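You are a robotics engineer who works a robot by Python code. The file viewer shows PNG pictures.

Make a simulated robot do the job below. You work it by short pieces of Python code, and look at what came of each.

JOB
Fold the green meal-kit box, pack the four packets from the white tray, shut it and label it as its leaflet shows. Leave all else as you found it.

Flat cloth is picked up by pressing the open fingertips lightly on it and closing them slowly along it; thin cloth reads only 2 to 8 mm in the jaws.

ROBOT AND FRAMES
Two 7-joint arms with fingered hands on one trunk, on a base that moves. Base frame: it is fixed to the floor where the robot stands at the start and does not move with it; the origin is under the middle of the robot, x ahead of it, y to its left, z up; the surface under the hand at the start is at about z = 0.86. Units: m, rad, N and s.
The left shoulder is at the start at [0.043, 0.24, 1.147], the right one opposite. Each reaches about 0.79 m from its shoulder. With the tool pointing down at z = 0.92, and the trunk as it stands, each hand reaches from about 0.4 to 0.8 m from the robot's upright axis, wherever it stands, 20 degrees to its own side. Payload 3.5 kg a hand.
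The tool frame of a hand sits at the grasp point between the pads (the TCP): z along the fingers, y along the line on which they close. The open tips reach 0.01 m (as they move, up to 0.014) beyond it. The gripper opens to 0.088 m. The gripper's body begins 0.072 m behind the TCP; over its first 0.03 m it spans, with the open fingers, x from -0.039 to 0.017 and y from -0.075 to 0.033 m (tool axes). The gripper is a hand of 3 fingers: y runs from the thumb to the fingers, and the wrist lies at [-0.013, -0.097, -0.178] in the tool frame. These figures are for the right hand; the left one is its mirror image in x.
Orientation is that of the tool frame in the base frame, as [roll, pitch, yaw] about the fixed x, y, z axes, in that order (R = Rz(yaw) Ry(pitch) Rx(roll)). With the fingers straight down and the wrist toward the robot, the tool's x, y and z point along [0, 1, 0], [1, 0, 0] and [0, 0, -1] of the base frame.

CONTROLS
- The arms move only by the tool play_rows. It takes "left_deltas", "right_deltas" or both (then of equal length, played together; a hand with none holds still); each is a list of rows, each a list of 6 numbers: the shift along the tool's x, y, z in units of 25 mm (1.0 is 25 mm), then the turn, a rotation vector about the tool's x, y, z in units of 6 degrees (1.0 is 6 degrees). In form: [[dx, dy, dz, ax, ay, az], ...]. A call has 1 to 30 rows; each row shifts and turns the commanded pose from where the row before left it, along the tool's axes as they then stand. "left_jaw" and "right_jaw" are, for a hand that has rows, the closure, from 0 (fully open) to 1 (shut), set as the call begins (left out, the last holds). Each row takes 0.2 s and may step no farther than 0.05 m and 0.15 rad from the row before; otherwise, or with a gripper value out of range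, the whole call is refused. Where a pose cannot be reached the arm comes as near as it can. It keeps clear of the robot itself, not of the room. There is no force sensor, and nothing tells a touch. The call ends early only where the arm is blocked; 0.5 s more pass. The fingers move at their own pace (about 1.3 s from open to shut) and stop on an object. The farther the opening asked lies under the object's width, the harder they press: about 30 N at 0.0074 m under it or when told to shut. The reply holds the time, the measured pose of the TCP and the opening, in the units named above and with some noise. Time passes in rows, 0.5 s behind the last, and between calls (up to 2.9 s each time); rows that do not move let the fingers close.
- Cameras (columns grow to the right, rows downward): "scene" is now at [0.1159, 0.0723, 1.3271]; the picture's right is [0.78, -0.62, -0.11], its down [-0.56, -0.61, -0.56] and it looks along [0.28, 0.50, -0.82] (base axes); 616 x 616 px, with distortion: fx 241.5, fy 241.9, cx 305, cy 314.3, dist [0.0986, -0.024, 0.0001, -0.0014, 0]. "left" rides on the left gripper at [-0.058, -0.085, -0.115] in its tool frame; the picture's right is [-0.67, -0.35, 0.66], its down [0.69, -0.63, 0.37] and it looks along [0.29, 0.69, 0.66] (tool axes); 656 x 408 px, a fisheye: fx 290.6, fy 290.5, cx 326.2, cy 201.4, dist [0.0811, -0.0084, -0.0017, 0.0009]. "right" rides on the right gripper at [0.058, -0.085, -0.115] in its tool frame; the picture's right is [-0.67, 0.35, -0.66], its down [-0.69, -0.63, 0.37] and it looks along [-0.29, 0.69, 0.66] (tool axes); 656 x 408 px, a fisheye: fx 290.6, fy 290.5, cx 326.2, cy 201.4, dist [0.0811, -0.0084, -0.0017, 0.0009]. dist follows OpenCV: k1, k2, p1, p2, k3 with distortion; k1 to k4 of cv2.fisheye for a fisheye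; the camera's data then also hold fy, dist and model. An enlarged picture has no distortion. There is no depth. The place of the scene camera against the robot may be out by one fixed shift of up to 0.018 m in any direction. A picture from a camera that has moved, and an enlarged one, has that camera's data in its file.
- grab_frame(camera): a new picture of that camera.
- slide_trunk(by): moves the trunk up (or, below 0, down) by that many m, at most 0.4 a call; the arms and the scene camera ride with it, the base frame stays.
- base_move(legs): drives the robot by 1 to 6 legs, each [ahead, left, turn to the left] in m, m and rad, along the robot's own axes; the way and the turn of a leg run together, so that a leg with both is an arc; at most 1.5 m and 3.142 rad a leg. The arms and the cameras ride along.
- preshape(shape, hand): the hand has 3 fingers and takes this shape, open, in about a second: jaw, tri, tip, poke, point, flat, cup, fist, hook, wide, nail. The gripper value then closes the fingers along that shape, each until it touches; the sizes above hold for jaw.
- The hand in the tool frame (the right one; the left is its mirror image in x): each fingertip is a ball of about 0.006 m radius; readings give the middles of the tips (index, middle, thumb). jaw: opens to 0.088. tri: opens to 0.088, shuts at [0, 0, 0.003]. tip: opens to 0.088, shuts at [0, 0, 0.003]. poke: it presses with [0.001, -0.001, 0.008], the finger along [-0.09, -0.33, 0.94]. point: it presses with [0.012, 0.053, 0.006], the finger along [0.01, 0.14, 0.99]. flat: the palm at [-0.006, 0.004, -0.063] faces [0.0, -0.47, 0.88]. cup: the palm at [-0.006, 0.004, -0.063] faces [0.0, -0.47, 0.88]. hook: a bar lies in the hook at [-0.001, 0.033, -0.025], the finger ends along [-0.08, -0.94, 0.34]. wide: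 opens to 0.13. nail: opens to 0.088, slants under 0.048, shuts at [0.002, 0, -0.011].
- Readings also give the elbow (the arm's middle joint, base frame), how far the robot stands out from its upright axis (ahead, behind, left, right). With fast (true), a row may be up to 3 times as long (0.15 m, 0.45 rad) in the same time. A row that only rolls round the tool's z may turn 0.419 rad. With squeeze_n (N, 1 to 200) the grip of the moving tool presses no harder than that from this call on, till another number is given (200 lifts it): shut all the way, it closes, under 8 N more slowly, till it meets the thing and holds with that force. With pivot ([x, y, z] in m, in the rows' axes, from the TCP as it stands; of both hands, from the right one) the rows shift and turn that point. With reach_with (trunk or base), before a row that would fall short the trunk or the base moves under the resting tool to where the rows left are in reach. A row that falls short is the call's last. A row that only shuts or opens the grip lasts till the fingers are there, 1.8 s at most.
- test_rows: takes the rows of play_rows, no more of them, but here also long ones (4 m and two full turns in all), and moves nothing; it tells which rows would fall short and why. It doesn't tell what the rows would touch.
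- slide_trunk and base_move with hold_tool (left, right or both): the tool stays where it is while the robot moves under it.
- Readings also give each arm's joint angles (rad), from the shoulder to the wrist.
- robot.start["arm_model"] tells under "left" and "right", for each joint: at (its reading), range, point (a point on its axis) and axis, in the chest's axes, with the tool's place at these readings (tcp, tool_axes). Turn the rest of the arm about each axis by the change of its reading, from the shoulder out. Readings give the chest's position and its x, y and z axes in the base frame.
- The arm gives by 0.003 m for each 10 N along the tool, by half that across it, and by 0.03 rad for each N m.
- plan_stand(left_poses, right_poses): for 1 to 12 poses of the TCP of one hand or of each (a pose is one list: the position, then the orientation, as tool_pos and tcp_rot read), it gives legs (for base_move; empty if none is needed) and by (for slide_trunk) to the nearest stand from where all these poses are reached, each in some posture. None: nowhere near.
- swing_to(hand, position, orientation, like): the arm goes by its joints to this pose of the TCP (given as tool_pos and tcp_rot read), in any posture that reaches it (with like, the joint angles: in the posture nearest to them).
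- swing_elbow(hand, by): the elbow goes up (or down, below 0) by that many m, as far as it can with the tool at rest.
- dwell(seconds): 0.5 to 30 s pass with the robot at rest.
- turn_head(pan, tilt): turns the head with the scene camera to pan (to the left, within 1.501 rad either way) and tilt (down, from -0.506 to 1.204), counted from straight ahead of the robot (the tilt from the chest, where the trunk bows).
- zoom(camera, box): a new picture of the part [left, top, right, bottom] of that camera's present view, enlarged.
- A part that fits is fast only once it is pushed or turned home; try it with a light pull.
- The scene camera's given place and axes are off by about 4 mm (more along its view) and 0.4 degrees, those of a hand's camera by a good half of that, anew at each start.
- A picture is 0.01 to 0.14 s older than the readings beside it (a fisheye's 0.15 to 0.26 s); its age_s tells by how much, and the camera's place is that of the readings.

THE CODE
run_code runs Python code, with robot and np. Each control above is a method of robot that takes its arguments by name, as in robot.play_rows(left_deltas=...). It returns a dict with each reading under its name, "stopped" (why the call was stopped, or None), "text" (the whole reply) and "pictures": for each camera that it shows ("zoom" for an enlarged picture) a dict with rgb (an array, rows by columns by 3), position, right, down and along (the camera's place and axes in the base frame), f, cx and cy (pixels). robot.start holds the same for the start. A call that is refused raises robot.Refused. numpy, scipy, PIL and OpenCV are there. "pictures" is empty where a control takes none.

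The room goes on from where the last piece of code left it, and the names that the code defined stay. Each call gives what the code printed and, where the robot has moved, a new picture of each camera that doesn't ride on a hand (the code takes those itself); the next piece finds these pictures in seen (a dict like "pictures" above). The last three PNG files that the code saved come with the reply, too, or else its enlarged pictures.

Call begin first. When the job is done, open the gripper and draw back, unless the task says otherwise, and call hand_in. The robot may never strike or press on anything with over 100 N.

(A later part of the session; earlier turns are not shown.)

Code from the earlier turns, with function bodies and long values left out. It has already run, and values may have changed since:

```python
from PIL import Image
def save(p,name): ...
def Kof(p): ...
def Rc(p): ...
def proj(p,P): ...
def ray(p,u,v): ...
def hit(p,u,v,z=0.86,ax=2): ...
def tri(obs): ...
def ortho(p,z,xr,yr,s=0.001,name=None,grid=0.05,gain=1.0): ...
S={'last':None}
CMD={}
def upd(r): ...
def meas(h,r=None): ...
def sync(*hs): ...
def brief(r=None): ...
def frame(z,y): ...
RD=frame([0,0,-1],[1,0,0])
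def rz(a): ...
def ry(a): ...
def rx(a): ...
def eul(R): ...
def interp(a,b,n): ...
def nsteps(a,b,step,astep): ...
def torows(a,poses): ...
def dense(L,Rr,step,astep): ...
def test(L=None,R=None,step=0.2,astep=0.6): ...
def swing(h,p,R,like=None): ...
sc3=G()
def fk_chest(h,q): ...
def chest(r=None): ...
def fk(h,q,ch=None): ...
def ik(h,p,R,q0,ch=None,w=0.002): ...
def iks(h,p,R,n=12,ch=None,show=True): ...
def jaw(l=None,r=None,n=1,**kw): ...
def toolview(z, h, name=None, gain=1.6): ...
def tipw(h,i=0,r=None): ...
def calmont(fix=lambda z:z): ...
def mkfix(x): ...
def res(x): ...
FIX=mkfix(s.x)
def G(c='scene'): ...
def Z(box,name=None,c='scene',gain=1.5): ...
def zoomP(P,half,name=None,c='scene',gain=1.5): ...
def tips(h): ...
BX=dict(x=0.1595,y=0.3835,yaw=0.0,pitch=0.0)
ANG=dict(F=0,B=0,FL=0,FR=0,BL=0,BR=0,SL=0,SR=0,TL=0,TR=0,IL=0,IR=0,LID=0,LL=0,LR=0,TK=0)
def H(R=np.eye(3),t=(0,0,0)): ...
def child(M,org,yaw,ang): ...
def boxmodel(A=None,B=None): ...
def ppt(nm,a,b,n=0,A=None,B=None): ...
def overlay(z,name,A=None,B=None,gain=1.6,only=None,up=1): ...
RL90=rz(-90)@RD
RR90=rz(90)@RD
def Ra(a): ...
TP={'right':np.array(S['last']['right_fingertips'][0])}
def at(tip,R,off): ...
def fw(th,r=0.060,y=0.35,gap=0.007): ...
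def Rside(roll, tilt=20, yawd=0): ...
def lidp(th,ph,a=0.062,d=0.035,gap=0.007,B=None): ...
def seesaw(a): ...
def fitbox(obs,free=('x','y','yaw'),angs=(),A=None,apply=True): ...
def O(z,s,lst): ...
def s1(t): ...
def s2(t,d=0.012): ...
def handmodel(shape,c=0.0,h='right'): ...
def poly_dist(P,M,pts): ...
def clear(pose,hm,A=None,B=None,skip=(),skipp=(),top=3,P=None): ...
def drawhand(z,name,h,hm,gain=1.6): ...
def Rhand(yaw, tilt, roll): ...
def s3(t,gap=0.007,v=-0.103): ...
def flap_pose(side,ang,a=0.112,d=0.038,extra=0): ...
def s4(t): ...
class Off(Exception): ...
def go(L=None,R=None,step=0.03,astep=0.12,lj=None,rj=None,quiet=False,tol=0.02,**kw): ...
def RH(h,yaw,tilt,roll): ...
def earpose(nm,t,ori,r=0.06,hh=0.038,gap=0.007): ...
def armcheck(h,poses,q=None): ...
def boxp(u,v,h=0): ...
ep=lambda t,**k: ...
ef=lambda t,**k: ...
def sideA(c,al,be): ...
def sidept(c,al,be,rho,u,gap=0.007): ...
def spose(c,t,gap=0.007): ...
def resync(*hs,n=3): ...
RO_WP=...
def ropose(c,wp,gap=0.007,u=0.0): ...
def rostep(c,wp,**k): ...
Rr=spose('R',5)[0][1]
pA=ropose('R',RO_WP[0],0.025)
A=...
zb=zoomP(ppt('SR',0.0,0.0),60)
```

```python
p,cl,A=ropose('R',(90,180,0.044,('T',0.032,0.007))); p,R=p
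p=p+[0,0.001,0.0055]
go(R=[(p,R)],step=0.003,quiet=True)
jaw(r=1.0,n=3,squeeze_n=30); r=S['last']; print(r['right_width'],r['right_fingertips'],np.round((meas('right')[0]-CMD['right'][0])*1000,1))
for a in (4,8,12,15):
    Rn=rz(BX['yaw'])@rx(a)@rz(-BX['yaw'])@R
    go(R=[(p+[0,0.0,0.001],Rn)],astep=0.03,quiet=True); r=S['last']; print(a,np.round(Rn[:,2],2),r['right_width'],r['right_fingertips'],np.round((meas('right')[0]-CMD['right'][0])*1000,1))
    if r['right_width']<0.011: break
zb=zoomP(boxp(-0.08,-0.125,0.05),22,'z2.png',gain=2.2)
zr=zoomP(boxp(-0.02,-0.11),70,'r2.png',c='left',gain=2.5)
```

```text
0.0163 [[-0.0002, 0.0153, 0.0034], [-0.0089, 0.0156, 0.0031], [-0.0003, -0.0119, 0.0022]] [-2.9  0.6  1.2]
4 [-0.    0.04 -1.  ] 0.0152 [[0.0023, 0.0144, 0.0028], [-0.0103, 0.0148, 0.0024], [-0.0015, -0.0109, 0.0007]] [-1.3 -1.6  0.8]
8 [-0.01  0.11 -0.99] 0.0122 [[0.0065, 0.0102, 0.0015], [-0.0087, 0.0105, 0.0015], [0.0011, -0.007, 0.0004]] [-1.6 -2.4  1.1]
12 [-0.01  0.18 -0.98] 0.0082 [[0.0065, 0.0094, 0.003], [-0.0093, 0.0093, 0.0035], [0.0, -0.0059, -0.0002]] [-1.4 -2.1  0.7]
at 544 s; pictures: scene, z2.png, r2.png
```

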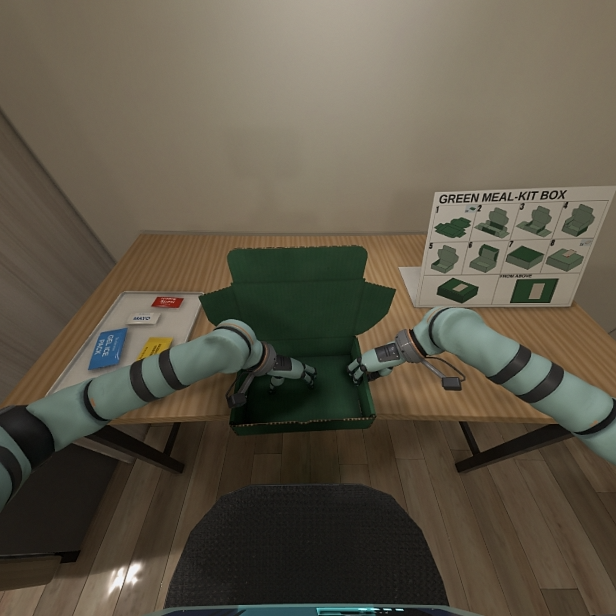

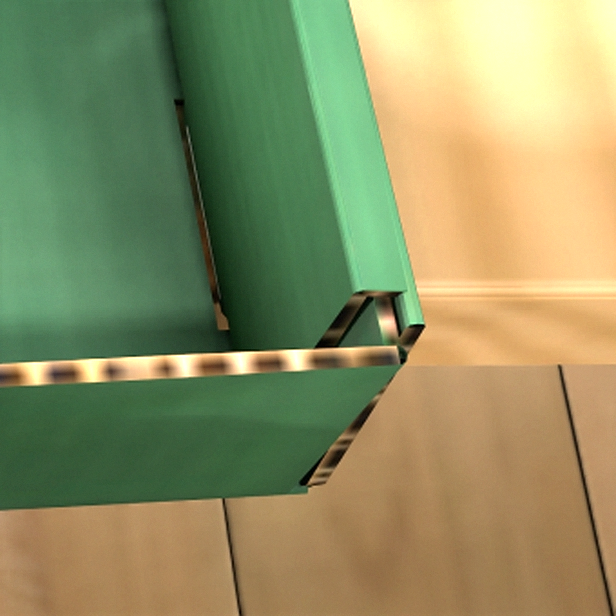

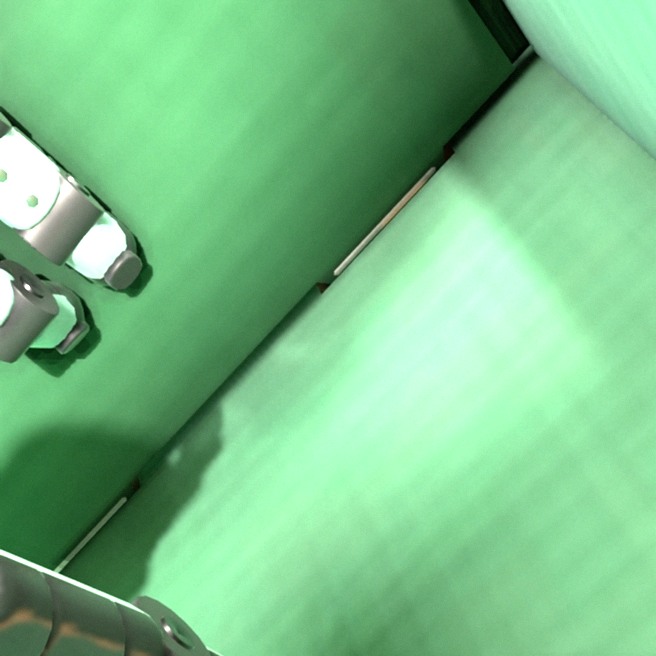

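```python
for a in (6,0,-3):
    Rn=rz(BX['yaw'])@rx(a)@rz(-BX['yaw'])@R
    go(R=[(p+[0,0.0,-0.002 if a<=0 else 0],Rn)],astep=0.04,quiet=True); r=S['last']; print(a,r['right_width'],np.round((meas('right')[0]-CMD['right'][0])*1000,1))
jaw(r=0.8,n=3,squeeze_n=200); jaw(r=0.55,n=3)
zr=zoomP(boxp(-0.0,-0.11),75,'r2.png',c='left',gain=2.5)
p,R=CMD['right']; pl_,Rl_=CMD['left']
go(R=[(p+[0,0,0.075],RR90),([0.12,0.12,1.03],RR90)],L=[(pl_+[0,0,0.11],Rl_),([0.10,0.66,1.03],RL90)],step=0.02,quiet=True)
resync('left','right')
ANG.update(SR=90,TR=90,IR=90,FL=90,FR=90,BL=90,BR=90)
zb=Z([185,235,425,475]); overlay(zb,'o3.png',up=1.5)
Image.fromarray(np.clip(zb['rgb']*1.7,0,255).astype(np.uint8)).resize((924,924),Image.BICUBIC).save('z1.png')
```

```text
6 0.0075 [-0.4 -1.   1.4]
0 0.0072 [-0.7 -0.1  2.8]
-3 0.0071 [-0.6  0.1  2.8]
at 556 s; pictures: scene, r2.png, o3.png, z1.png
```

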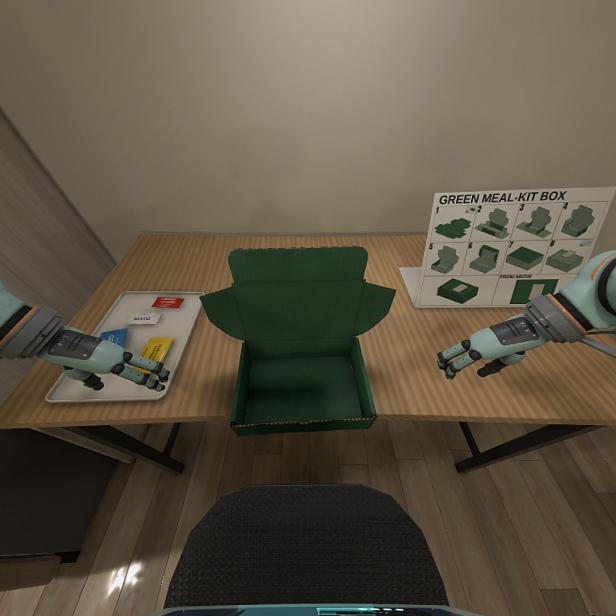

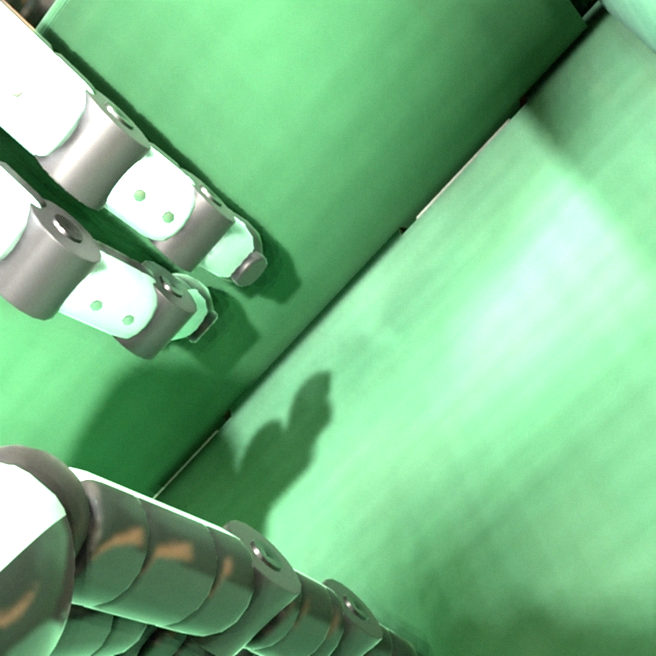

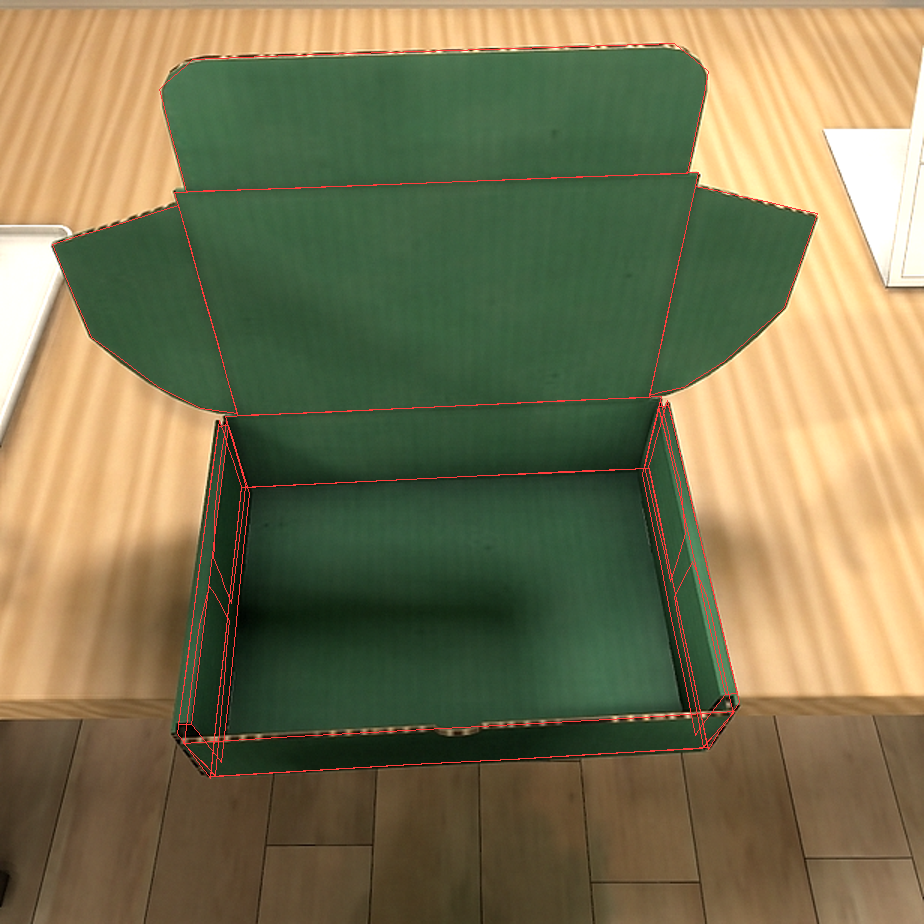

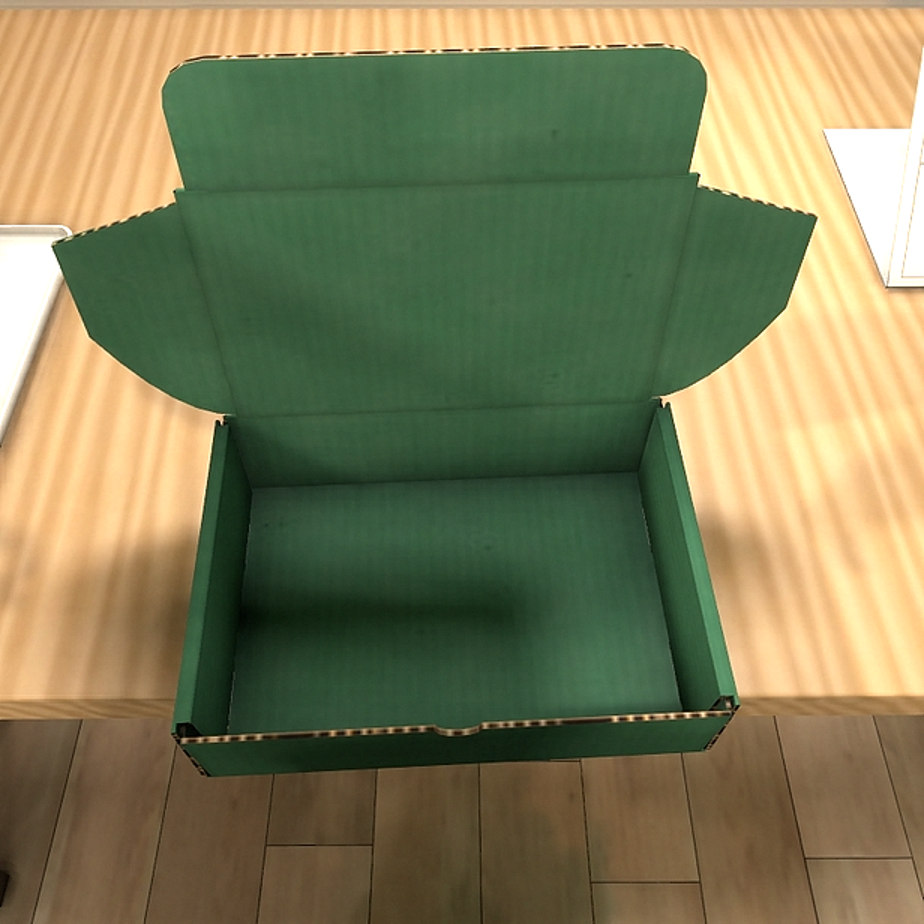

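```python
def wallgrip(c,B=None,hh=0.05):
    B={**BX,**(B or {})}; sg=1 if c=='L' else -1; Q=rz(B['yaw'])
    return np.array([B['x'],B['y'],0.862+hh])+Q@np.array([0,sg*0.130,0]),Q@(RL90 if c=='L' else RR90)
jaw(l=0.55,r=0.55)
up=lambda p,h:(p[0]+[0,0,h],p[1])
go(L=[up(wallgrip('L'),0.07)],R=[up(wallgrip('R'),0.07)],quiet=True)
go(L=[wallgrip('L')],R=[wallgrip('R')],step=0.015,quiet=True)
jaw(l=1,r=1,n=2,squeeze_n=10); print(S['last']['left_width'],S['last']['right_width'])
B2=dict(x=0.25,y=0.395,yaw=0)
go(L=[up(wallgrip('L'),0.003),up(wallgrip('L',B2),0.003),wallgrip('L',B2)],R=[up(wallgrip('R'),0.003),up(wallgrip('R',B2),0.003),wallgrip('R',B2)],step=0.008)
jaw(l=0.55,r=0.55,n=2,squeeze_n=200); BX.update(B2)
go(L=[up(wallgrip('L'),0.06),([0.16,0.66,1.04],RL90)],R=[up(wallgrip('R'),0.06),([0.14,0.12,1.04],RR90)],step=0.02,quiet=True)
zb=Z([185,215,425,455]); overlay(zb,'o3.png',up=1.5)
```

```text
0.0087 0.007
l [0.2526 0.5271 0.9103] err [ 2.6  2.1 -1.7] aerr 0.009 w 0.0082 z [-0. -0. -1.] y [ 0.01 -1.    0.  ] elb [0.04 0.81 1.09] q [ 0.76  0.83 -0.75  1.66  1.96 -1.4  -0.48]
r [0.2508 0.2645 0.9129] err [ 0.8 -0.5  0.9] aerr 0.003 w 0.007 z [ 0.  0. -1.] y [-0.  1.  0.] elb [ 0.05 -0.02  1.08] q [ 0.77  0.75 -0.73  1.66  1.9  -1.45 -0.41]
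at 572 s; pictures: scene, o3.png
```

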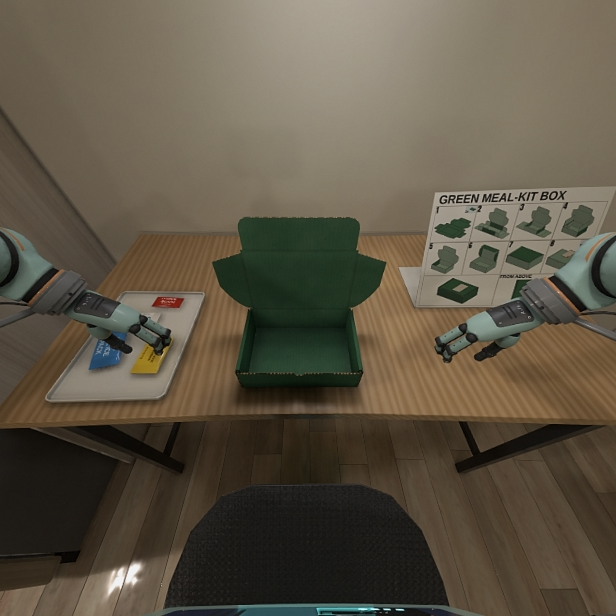

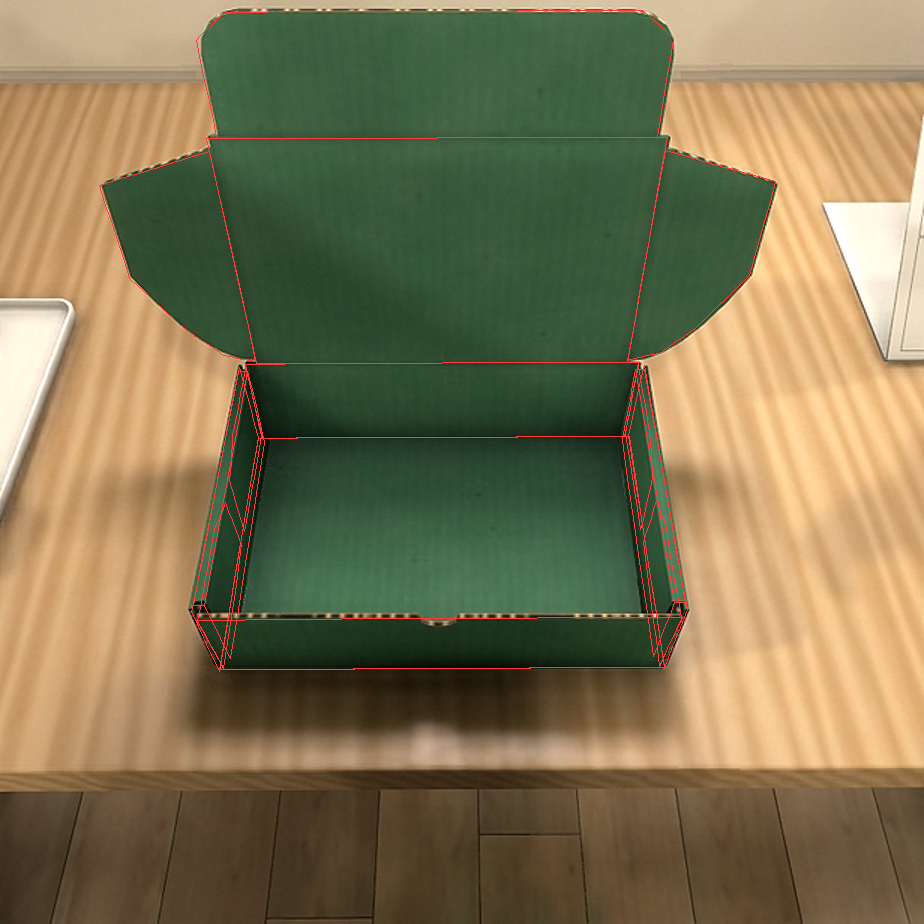

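```python
for u,v in [(95,575),(150,478),(128,505)]: print(np.round(hit(FIX(sc3),u,v,0.0),3))
go(L=[([0.10,0.60,1.02],rz(-30)@RD)],quiet=True)
zt=Z([45,270,205,430],'z1.png')
ortho(zt,0.868,(0.13,0.52),(0.66,0.99),0.0005,'o.png',grid=0.02,gain=1.3)
save(G('left'),'l.png')
```

```text
[-0.126  1.268  0.   ]
[0.202 1.201 0.   ]
[0.098 1.253 0.   ]
l [0.1188 0.6173 1.0221] err [18.8 17.3  2.1] aerr 0.287 w 0.0397 z [-0.   -0.01 -1.  ] y [ 0.69 -0.72  0.  ] elb [-0.12  0.92  1.18] q [ 0.12  1.44 -0.1   2.52  1.66 -1.18  0.53]
r [0.1407 0.1199 1.0397] err [ 0.7 -0.1 -0.3] aerr 0.005 w 0.0399 z [ 0.  0. -1.] y [-0.  1.  0.] elb [-0.08 -0.15  1.19] q [ 0.44  1.44 -0.31  2.13  2.42 -1.47 -0.48]
Traceback (most recent call last):
  File "code93", line 3, in <module>
    go(L=[([0.10,0.60,1.02],rz(-30)@RD)],quiet=True)
    ~~^^^^^^^^^^^^^^^^^^^^^^^^^^^^^^^^^^^^^^^^^^^^^^
  File "code61", line 18, in go
    brief(r); sync(*out.keys()); raise Off(str(r['stopped'])+str(bad))
                                 ^^^^^^^^^^^^^^^^^^^^^^^^^^^^^^^^^^^^^
Off: None['left']
at 575 s; pictures: scene
```

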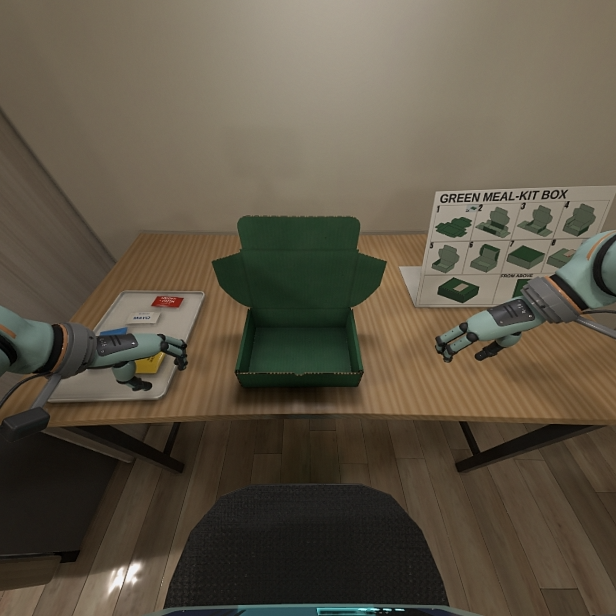

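```python
go(L=[([0.20,0.45,1.04],rz(-70)@RD)],R=[([0.10,0.02,1.06],RR90)],quiet=True)
r=upd(robot.base_move(legs=[[0.0,0.15,0]])); resync('left','right'); brief(); print(r['robot x, y, heading'])
go(L=[([0.18,0.50,1.0],rz(-70)@RD)],quiet=True)
zt=Z([105,270,265,430],'z1.png')
ortho(zt,0.868,(0.13,0.52),(0.66,0.99),0.0005,'o.png',grid=0.02,gain=1.3)
```

```text
l [0.2002 0.5972 1.04  ] err [-0.1 -0.4  0.2] aerr 0.001 w 0.0397 z [-0.  0. -1.] y [ 0.34 -0.94 -0.  ] elb [0.07 0.94 1.13] q [ 0.94  0.84 -0.71  2.12  1.75 -1.53  0.5 ]
r [0.1014 0.1681 1.0593] err [-0.4 -0.2 -0.6] aerr 0.001 w 0.0399 z [ 0.  0. -1.] y [-0.  1.  0.] elb [-0.16 -0.01  1.24] q [-0.24  1.59  0.31  2.03  2.7  -1.6  -0.78]
[-0.1986, 0.5306, -0.007]
at 583 s; pictures: scene, z1.png, o.png
```

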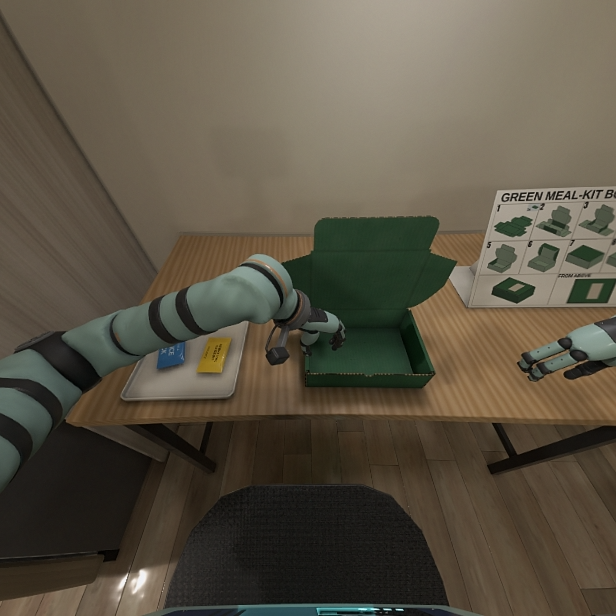

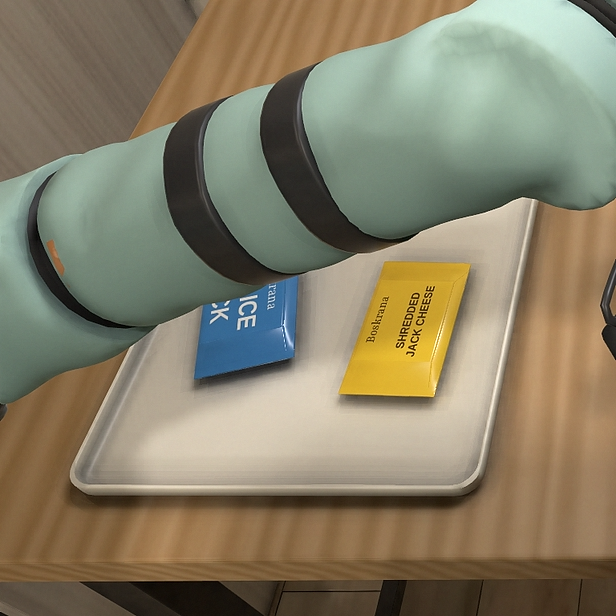

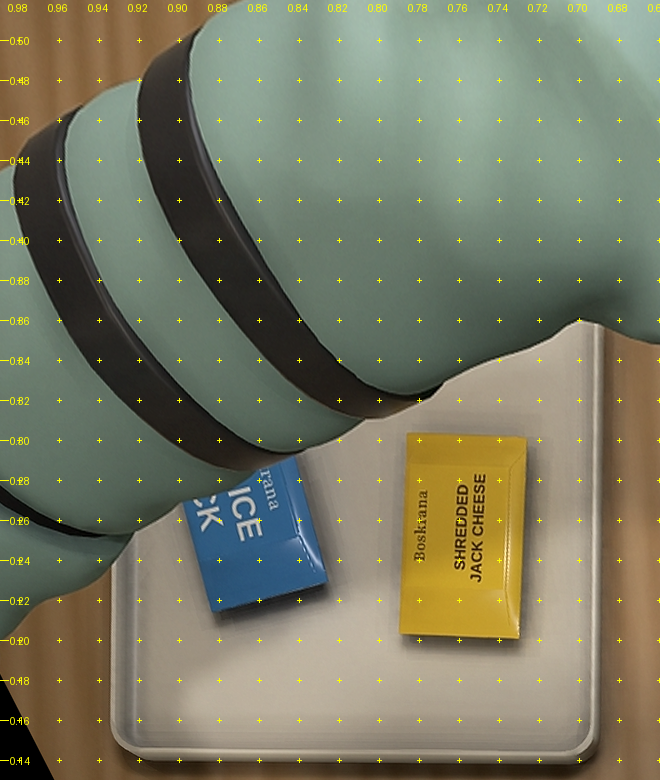

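```python
pth=[([0.18,0.70,1.02],rz(-70)@RD),([0.17,0.88,0.96],rz(-45)@RD)]
r=test(L=pth)
go(L=pth)
zt=Z([105,270,265,430],'z1.png')
ortho(zt,0.868,(0.13,0.52),(0.66,0.99),0.0005,'o.png',grid=0.02,gain=1.3)
pl1=G('left'); save(pl1,'l.png')
```

```text
every row is in reach
left fingertips at the last pose, as now bent (base frame): [[0.184, 0.858, 0.957], [0.194, 0.869, 0.957], [0.15, 0.899, 0.957]]
l [0.1709 0.8823 0.9598] err [ 0.9  2.3 -0.2] aerr 0.005 w 0.0397 z [ 0.  0. -1.] y [ 0.7  -0.71  0.  ] elb [-0.15  1.07  1.17] q [-0.09  1.38 -0.03  2.09  1.83 -1.04 -0.11]
r [0.1024 0.1675 1.0614] err [ 0.6 -0.8  1.5] aerr 0.001 w 0.0399 z [ 0.  0. -1.] y [-0.  1.  0.] elb [-0.16 -0.01  1.24] q [-0.23  1.6   0.31  2.03  2.7  -1.6  -0.78]
at 586 s; pictures: scene, z1.png, o.png, l.png
```

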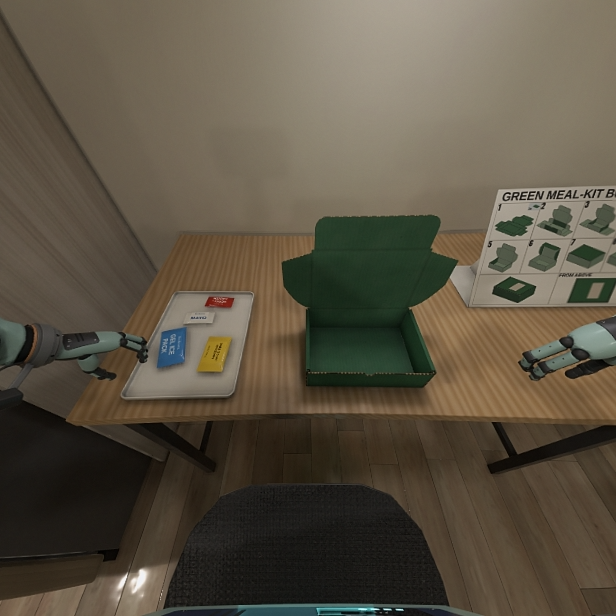

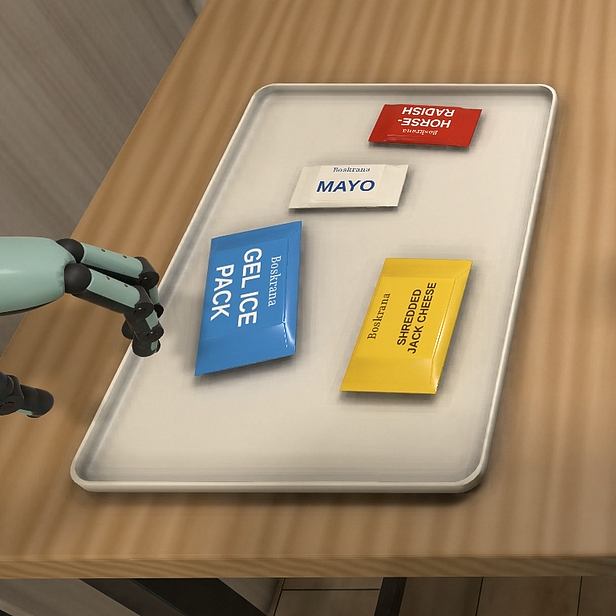

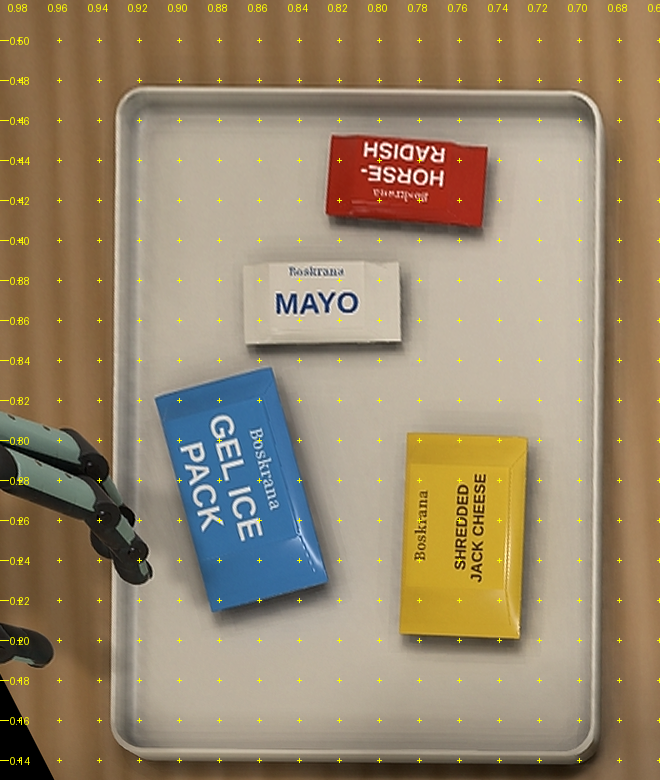

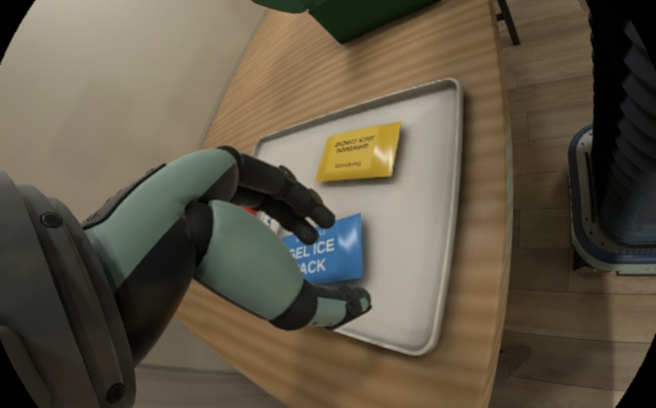

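```python
zl=Z([270,100,470,300],'z1.png',c='left',gain=1.3)
zt2=Z([150,320,240,385],'z2.png')
zt3=Z([175,285,245,335],'z3.png')
```

```text
at 586 s; pictures: z1.png, z2.png, z3.png
```

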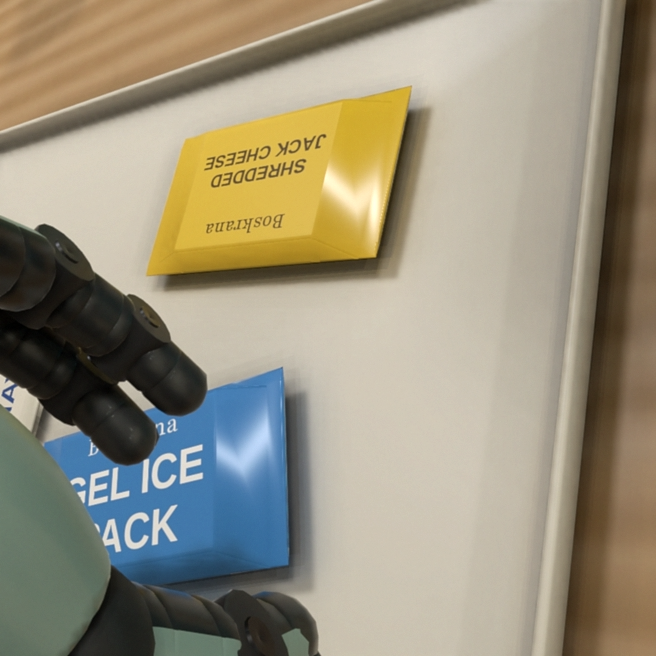

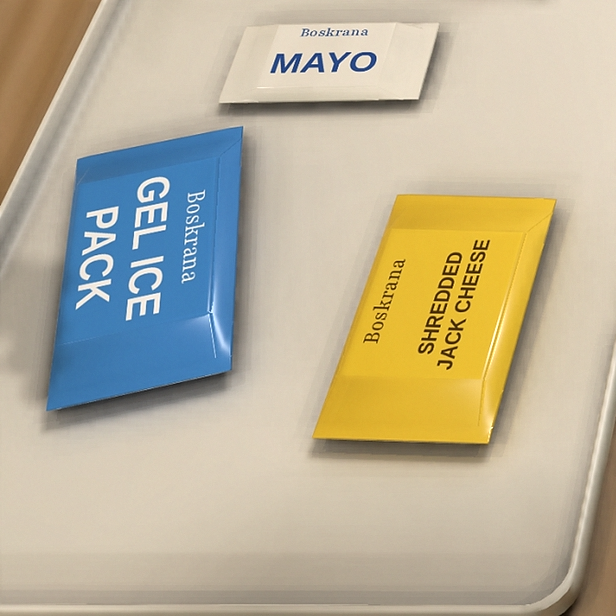

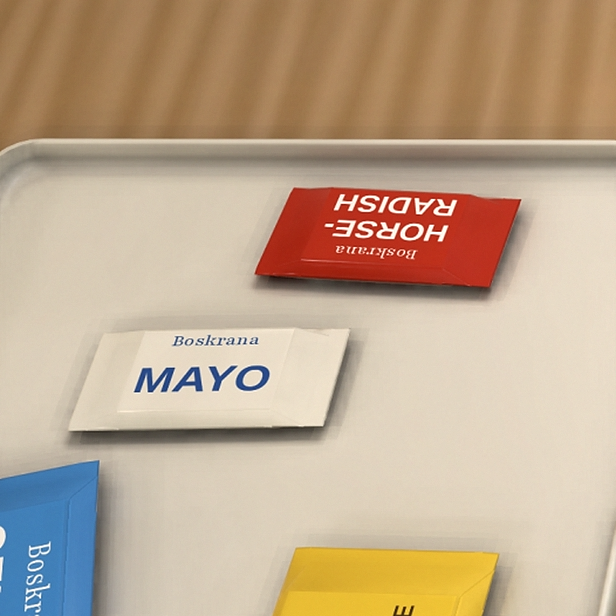

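```python
for nm,a,b in [('ch near right',(412,86),(489,443)),('ch near left',(377,257),(313,438)),('ch far left',(147,275),(397,195)),('ch top near right',(342,100),(482,380)),('ch top near left',(311,236),(338,376)),('ice near right',(283,367),(231,370)),('ice near left',(289,565),(47,410))]:
    X,e=tri([(zl,*a),(zt2,*b)]); print(nm,np.round(X,4),np.round(e,4))
def rectof(z,cs,h):
    P=np.array([hit(z,u,v,h) for u,v in cs]); c=P.mean(0); l=(P[1]-P[0]+P[2]-P[3])/2; w=(P[3]-P[0]+P[2]-P[1])/2
    print(np.round(c,4),'long %.4f dir %.1f'%(np.linalg.norm(l),np.degrees(np.arctan2(l[1],l[0]))),'short %.4f dir %.1f'%(np.linalg.norm(w),np.degrees(np.arctan2(w[1],w[0])))); return c,l,w
PK={}
PK['cheese']=rectof(zt2,[(313,438),(397,195),(556,199),(489,443)],0.871)
PK['ice']=rectof(zt2,[(47,410),(77,157),(243,126),(231,370)],0.872)
PK['mayo']=rectof(zt3,[(68,431),(324,426),(351,328),(104,333)],0.867)
PK['horse']=rectof(zt3,[(255,274),(490,287),(522,199),(293,188)],0.867)
```

```text
ch near right [0.2015 0.7296 0.8699] [0.0015 0.0015]
ch near left [0.2041 0.7898 0.869 ] [0.0014 0.0014]
ch far left [0.3041 0.7865 0.8702] [0.0021 0.0021]
ch top near right [0.2216 0.7344 0.8777] [0.002 0.002]
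ch top near left [0.2235 0.7841 0.8773] [0.0019 0.0019]
ice near right [0.2301 0.8254 0.8701] [0.0018 0.0018]
ice near left [0.2156 0.8844 0.8683] [0.0015 0.0015]
[0.2501 0.7567 0.871 ] long 0.0998 dir -2.1 short 0.0597 dir -92.1
[0.2727 0.8665 0.872 ] long 0.1104 dir 15.0 short 0.0599 dir -75.8
[0.3691 0.8291 0.867 ] long 0.0784 dir -88.9 short 0.0400 dir 1.4
[0.4302 0.7868 0.867 ] long 0.0784 dir -94.4 short 0.0397 dir -4.2
at 586 s; pictures: none, as the robot has not moved
```

```python
r=upd(robot.swing_elbow(hand='left',by=-0.12)); brief()
def pkpose(nm,z):
    c,l,w=PK[nm]; yw=np.degrees(np.arctan2(w[1],w[0])); return np.array([c[0],c[1],z]),rz(yw)@RD
g=pkpose('ice',0.8735)
jaw(l=0.12)
test(L=[up(g,0.05),g,up(g,0.12),(boxp(0.0,0.05,0.14),RL90),(boxp(0.0,0.05,0.015),RL90),(boxp(0.0,-0.035,0.015),RL90)])
go(L=[up(g,0.05)]); go(L=[up(g,0.012)],step=0.012); print(tips('left'))
zoomP(g[0],45,'z1.png'); save(G('left'),'l.png')
```

```text
l [0.1707 0.8824 0.9601] err [0.7 2.4 0.1] aerr 0.005 w 0.0397 z [ 0. -0. -1.] y [ 0.7  -0.71  0.  ] elb [-0.16  1.01  1.05] q [-0.03  0.91  0.22  2.09  1.81 -1.65  0.03]
r [0.1025 0.1672 1.0613] err [ 0.7 -1.1  1.4] aerr 0.001 w 0.0399 z [ 0.  0. -1.] y [-0.  1.  0.] elb [-0.16 -0.01  1.24] q [-0.23  1.6   0.3   2.03  2.7  -1.6  -0.78]
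every row is in reach
left fingertips at the last pose, as now bent (base frame): [[0.245, 0.316, 0.875], [0.259, 0.316, 0.875], [0.25, 0.405, 0.876]]
l [0.2711 0.8666 0.9228] err [-1.6  0.1 -0.7] aerr 0.008 w 0.0765 z [-0.   -0.01 -1.  ] y [ 0.24 -0.97  0.01] elb [-0.02  0.98  1.05] q [ 0.47  0.82 -0.09  1.46  2.05 -1.89 -0.53]
r [0.102  0.1692 1.0604] err [0.2 0.9 0.5] aerr 0.001 w 0.0399 z [ 0.  0. -1.] y [-0.  1.  0.] elb [-0.16 -0.01  1.24] q [-0.24  1.59  0.31  2.03  2.7  -1.6  -0.78]
l [0.275  0.8663 0.8835] err [ 2.3 -0.2 -2. ] aerr 0.006 w 0.0765 z [-0.   -0.01 -1.  ] y [ 0.25 -0.97  0.01] elb [-0.02  0.97  1.04] q [ 0.45  0.76 -0.09  1.38  1.97 -1.84 -0.64]
r [0.1021 0.1695 1.0601] err [0.3 1.2 0.2] aerr 0.001 w 0.0399 z [ 0.  0. -1.] y [-0.  1.  0.] elb [-0.16 -0.01  1.24] q [-0.24  1.6   0.31  2.03  2.7  -1.6  -0.78]
[[0.2805, 0.8222, 0.8799], [0.2943, 0.8257, 0.8803], [0.264, 0.9098, 0.8808]]
at 591 s; pictures: scene, z1.png, l.png
```

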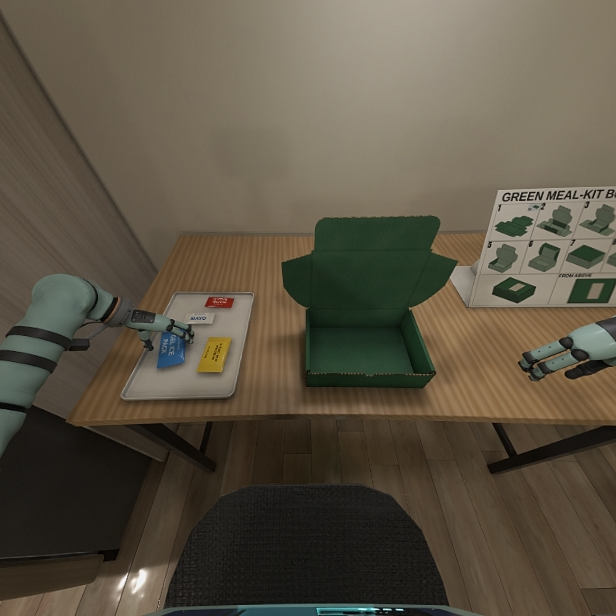

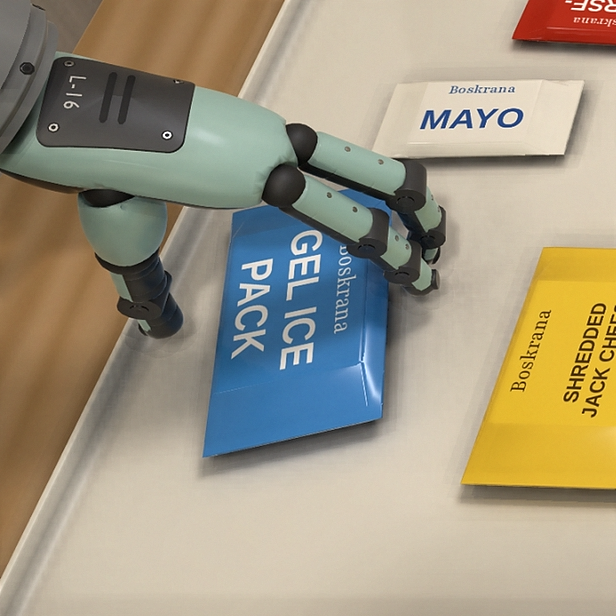

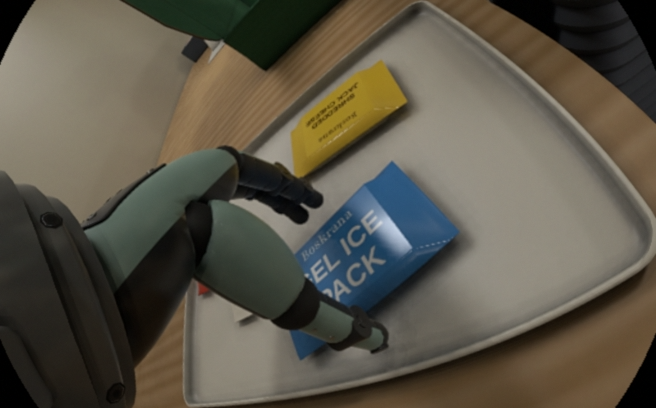

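```python
resync('left')
for z in (0.877,0.875,0.873,0.871,0.869):
    go(L=[pkpose('ice',z)],step=0.004,quiet=True); print(z,np.round(meas('left')[0],4),[t[2] for t in tips('left')])
    if meas('left')[0][2]-z>0.0022: break
zc=meas('left')[0][2]
go(L=[pkpose('ice',zc+0.0003)],quiet=True)
jaw(l=1.0,n=2,squeeze_n=9); r=S['last']; print(r['left_width'],r['left_fingertips'])
go(L=[pkpose('ice',zc+0.03)],step=0.006); r=S['last']; print(r['left_width'],r['left_fingertips'])
zoomP(g[0],45,'z1.png'); save(G('left'),'l.png')
```

```text
0.877 [0.269  0.8684 0.8775] [0.8736, 0.874, 0.8752]
0.875 [0.2693 0.8674 0.8761] [0.8722, 0.8726, 0.8738]
0.873 [0.2693 0.8667 0.8747] [0.8707, 0.8712, 0.8724]
0.871 [0.2693 0.8664 0.8742] [0.8703, 0.8708, 0.8718]
0.0553 [[-0.0048, 0.0335, 0.003], [0.0089, 0.0337, 0.0037], [0.0006, -0.0341, 0.0033]]
l [0.2705 0.8675 0.906 ] err [-2.2  1.   1.8] aerr 0.003 w 0.026 z [-0.  0. -1.] y [ 0.24 -0.97 -0.  ] elb [-0.03  0.97  1.05] q [ 0.45  0.79 -0.08  1.44  2.   -1.88 -0.56]
r [0.1018 0.1695 1.0601] err [0.  1.2 0.2] aerr 0.002 w 0.0399 z [ 0.  0. -1.] y [-0.  1.  0.] elb [-0.16 -0.01  1.24] q [-0.23  1.59  0.3   2.03  2.69 -1.6  -0.78]
0.026 [[-0.0053, 0.0171, 0.0041], [0.0089, 0.0205, 0.0029], [0.0001, -0.0192, 0.0022]]
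at 599 s; pictures: scene, z1.png, l.png
```

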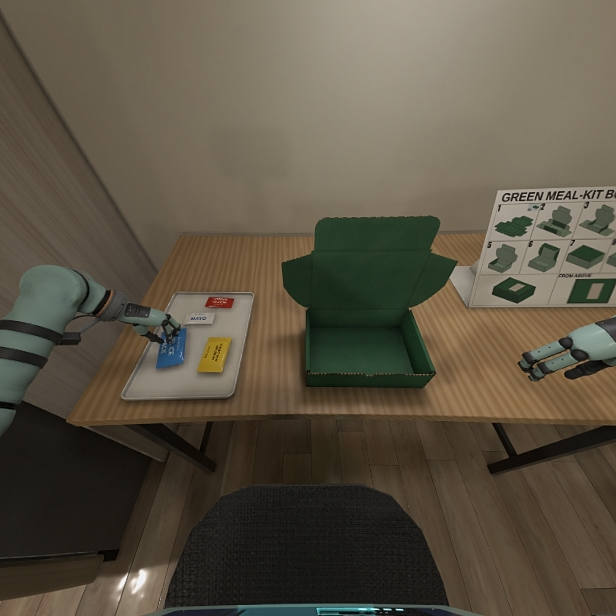

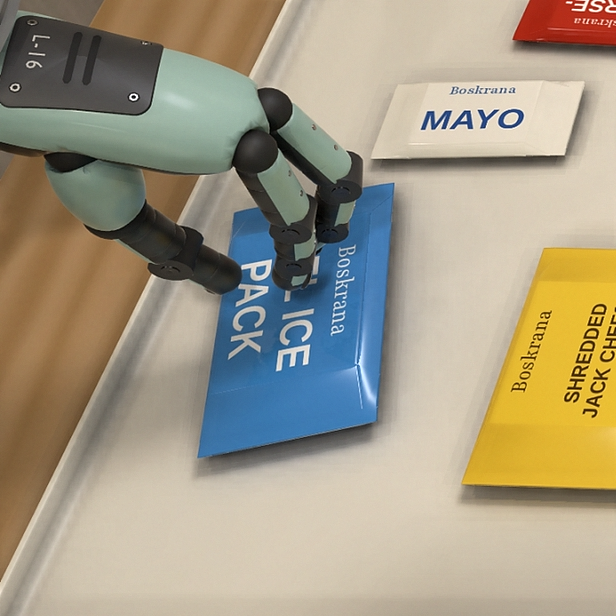

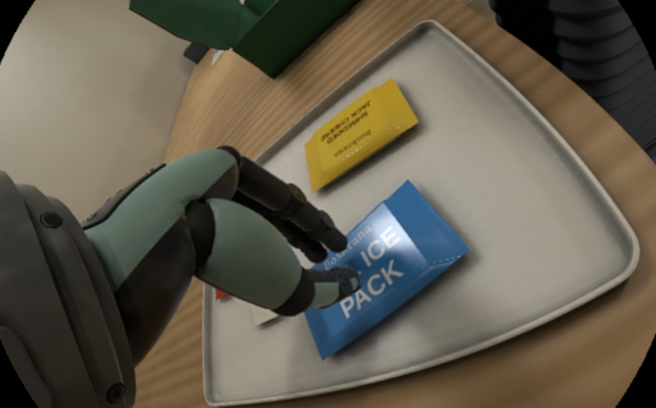

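```python
jaw(l=0.12,squeeze_n=200,n=2)
zt2=zoomP(g[0],45)
c,l,w=PK['ice']; PK['ice']=(c+[-0.0005,0.002,0],l,w)
go(L=[pkpose('ice',0.880)],step=0.01,quiet=True)
go(L=[pkpose('ice',0.8718)],step=0.003,quiet=True); print(np.round(meas('left')[0],4),tips('left'))
jaw(l=1.0,n=2,squeeze_n=15); r=S['last']; print(r['left_width'],r['left_fingertips'],tips('left'))
upd(robot.dwell(seconds=1)); r=S['last']; print(r['left_width'],r['left_fingertips'],tips('left'))
zoomP(g[0],35,'z1.png'); zoomP(g[0],70,'z2.png',c='left')
```

```text
[0.2702 0.8689 0.8738] [[0.2771, 0.8232, 0.8697], [0.2895, 0.8286, 0.8706], [0.2598, 0.9129, 0.8707]]
0.0546 [[-0.004, 0.0328, 0.0035], [0.01, 0.0328, 0.0026], [-0.0003, -0.0333, 0.0033]] [[0.2742, 0.836, 0.8701], [0.2878, 0.8394, 0.871], [0.2617, 0.901, 0.8703]]
0.0536 [[-0.0053, 0.0315, 0.003], [0.0088, 0.0319, 0.0039], [-0.0003, -0.0333, 0.0033]] [[0.2727, 0.8369, 0.8706], [0.2864, 0.8399, 0.8697], [0.2617, 0.9009, 0.8703]]
at 605 s; pictures: scene, z1.png, z2.png
```

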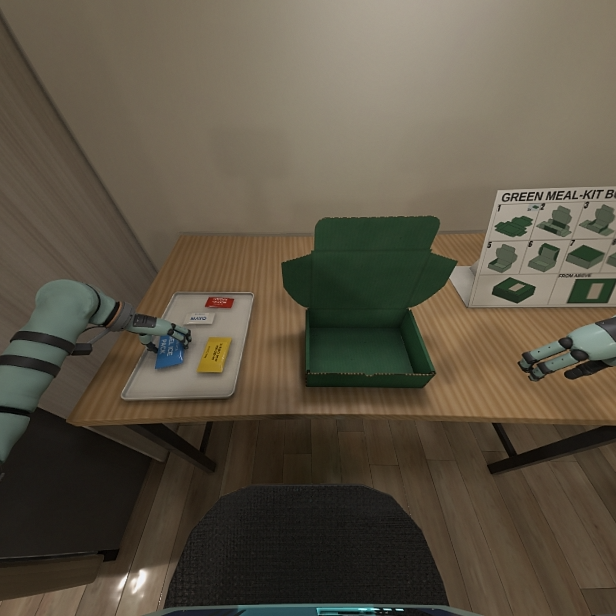

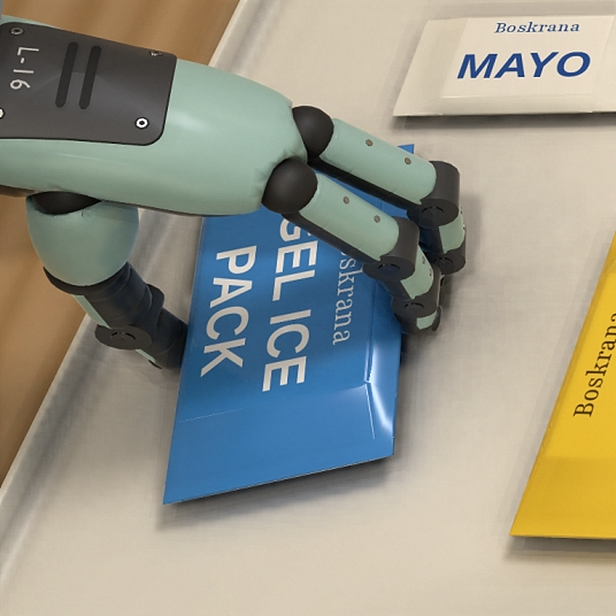

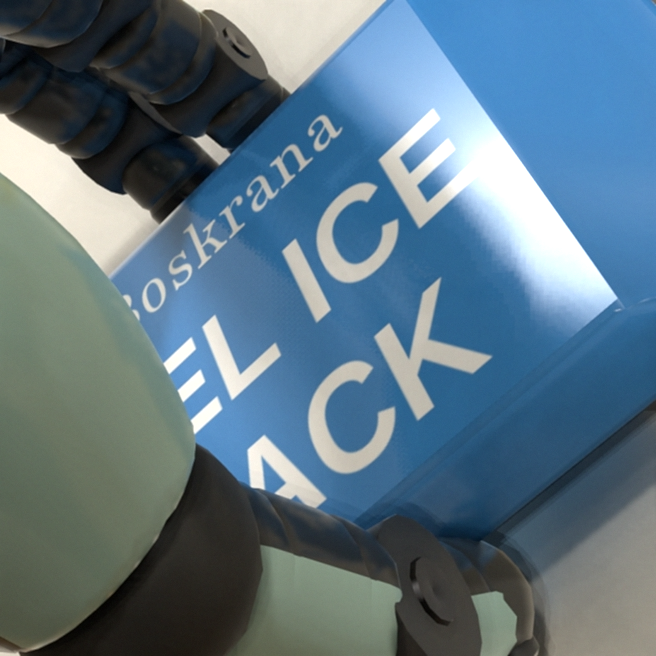

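```python
go(L=[pkpose('ice',0.89)],step=0.003,quiet=True); r=S['last']; print(r['left_width'],r['left_fingertips'])
upd(robot.dwell(seconds=1.5)); r=S['last']; print(r['left_width'],r['left_fingertips'])
zoomP(g[0],35,'z1.png'); save(G('left'),'l.png')
```

```text
0.0536 [[-0.0053, 0.0315, 0.003], [0.0088, 0.0319, 0.0039], [-0.0016, -0.0346, 0.003]]
0.0539 [[-0.0053, 0.0315, 0.003], [0.0088, 0.0319, 0.0039], [0.0007, -0.0342, 0.003]]
at 608 s; pictures: scene, z1.png, l.png
```

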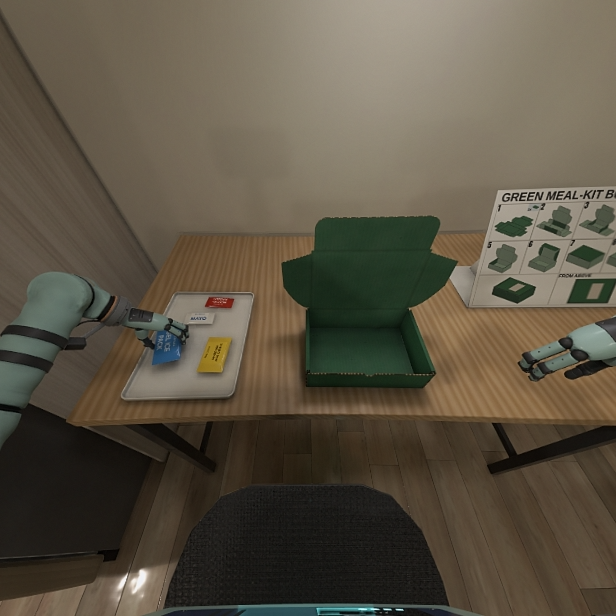

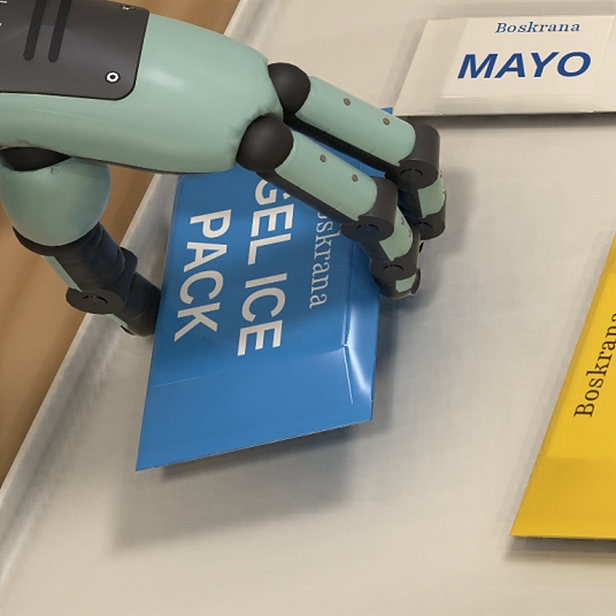

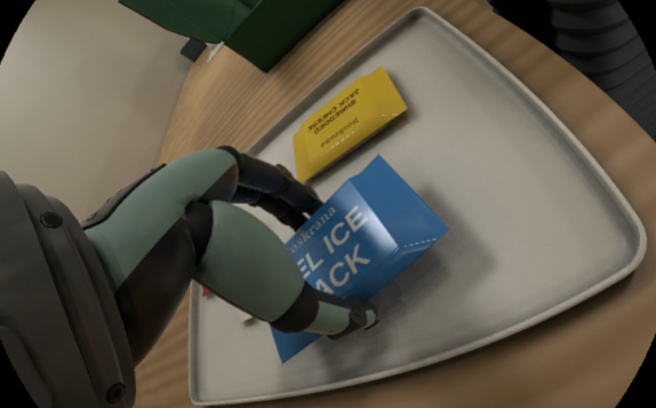

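```python
go(L=[([0.255,0.70,0.915],rz(-85)@RD),([0.245,0.63,0.975],RL90),(boxp(-0.003,0.02,0.105),RL90),(boxp(-0.003,-0.04,0.09),RL90)],step=0.015,astep=0.06)
r=S['last']; print(r['left_width'])
zb=Z([255,205,475,425]); overlay(zb,'o3.png',up=1.3)
```

```text
l [0.2437 0.3553 0.9515] err [-3.3  0.3 -0.5] aerr 0.006 w 0.0536 z [-0.  0. -1.] y [-0. -1. -0.] elb [0.11 0.7  1.09] q [ 1.14  0.02 -0.85  1.17  1.54 -1.41 -0.09]
r [0.1024 0.1682 1.0598] err [ 0.6 -0.1 -0.1] aerr 0.001 w 0.0399 z [ 0.  0. -1.] y [-0.  1.  0.] elb [-0.16 -0.01  1.24] q [-0.24  1.6   0.31  2.03  2.69 -1.6  -0.78]
0.0536
at 618 s; pictures: scene, o3.png
```

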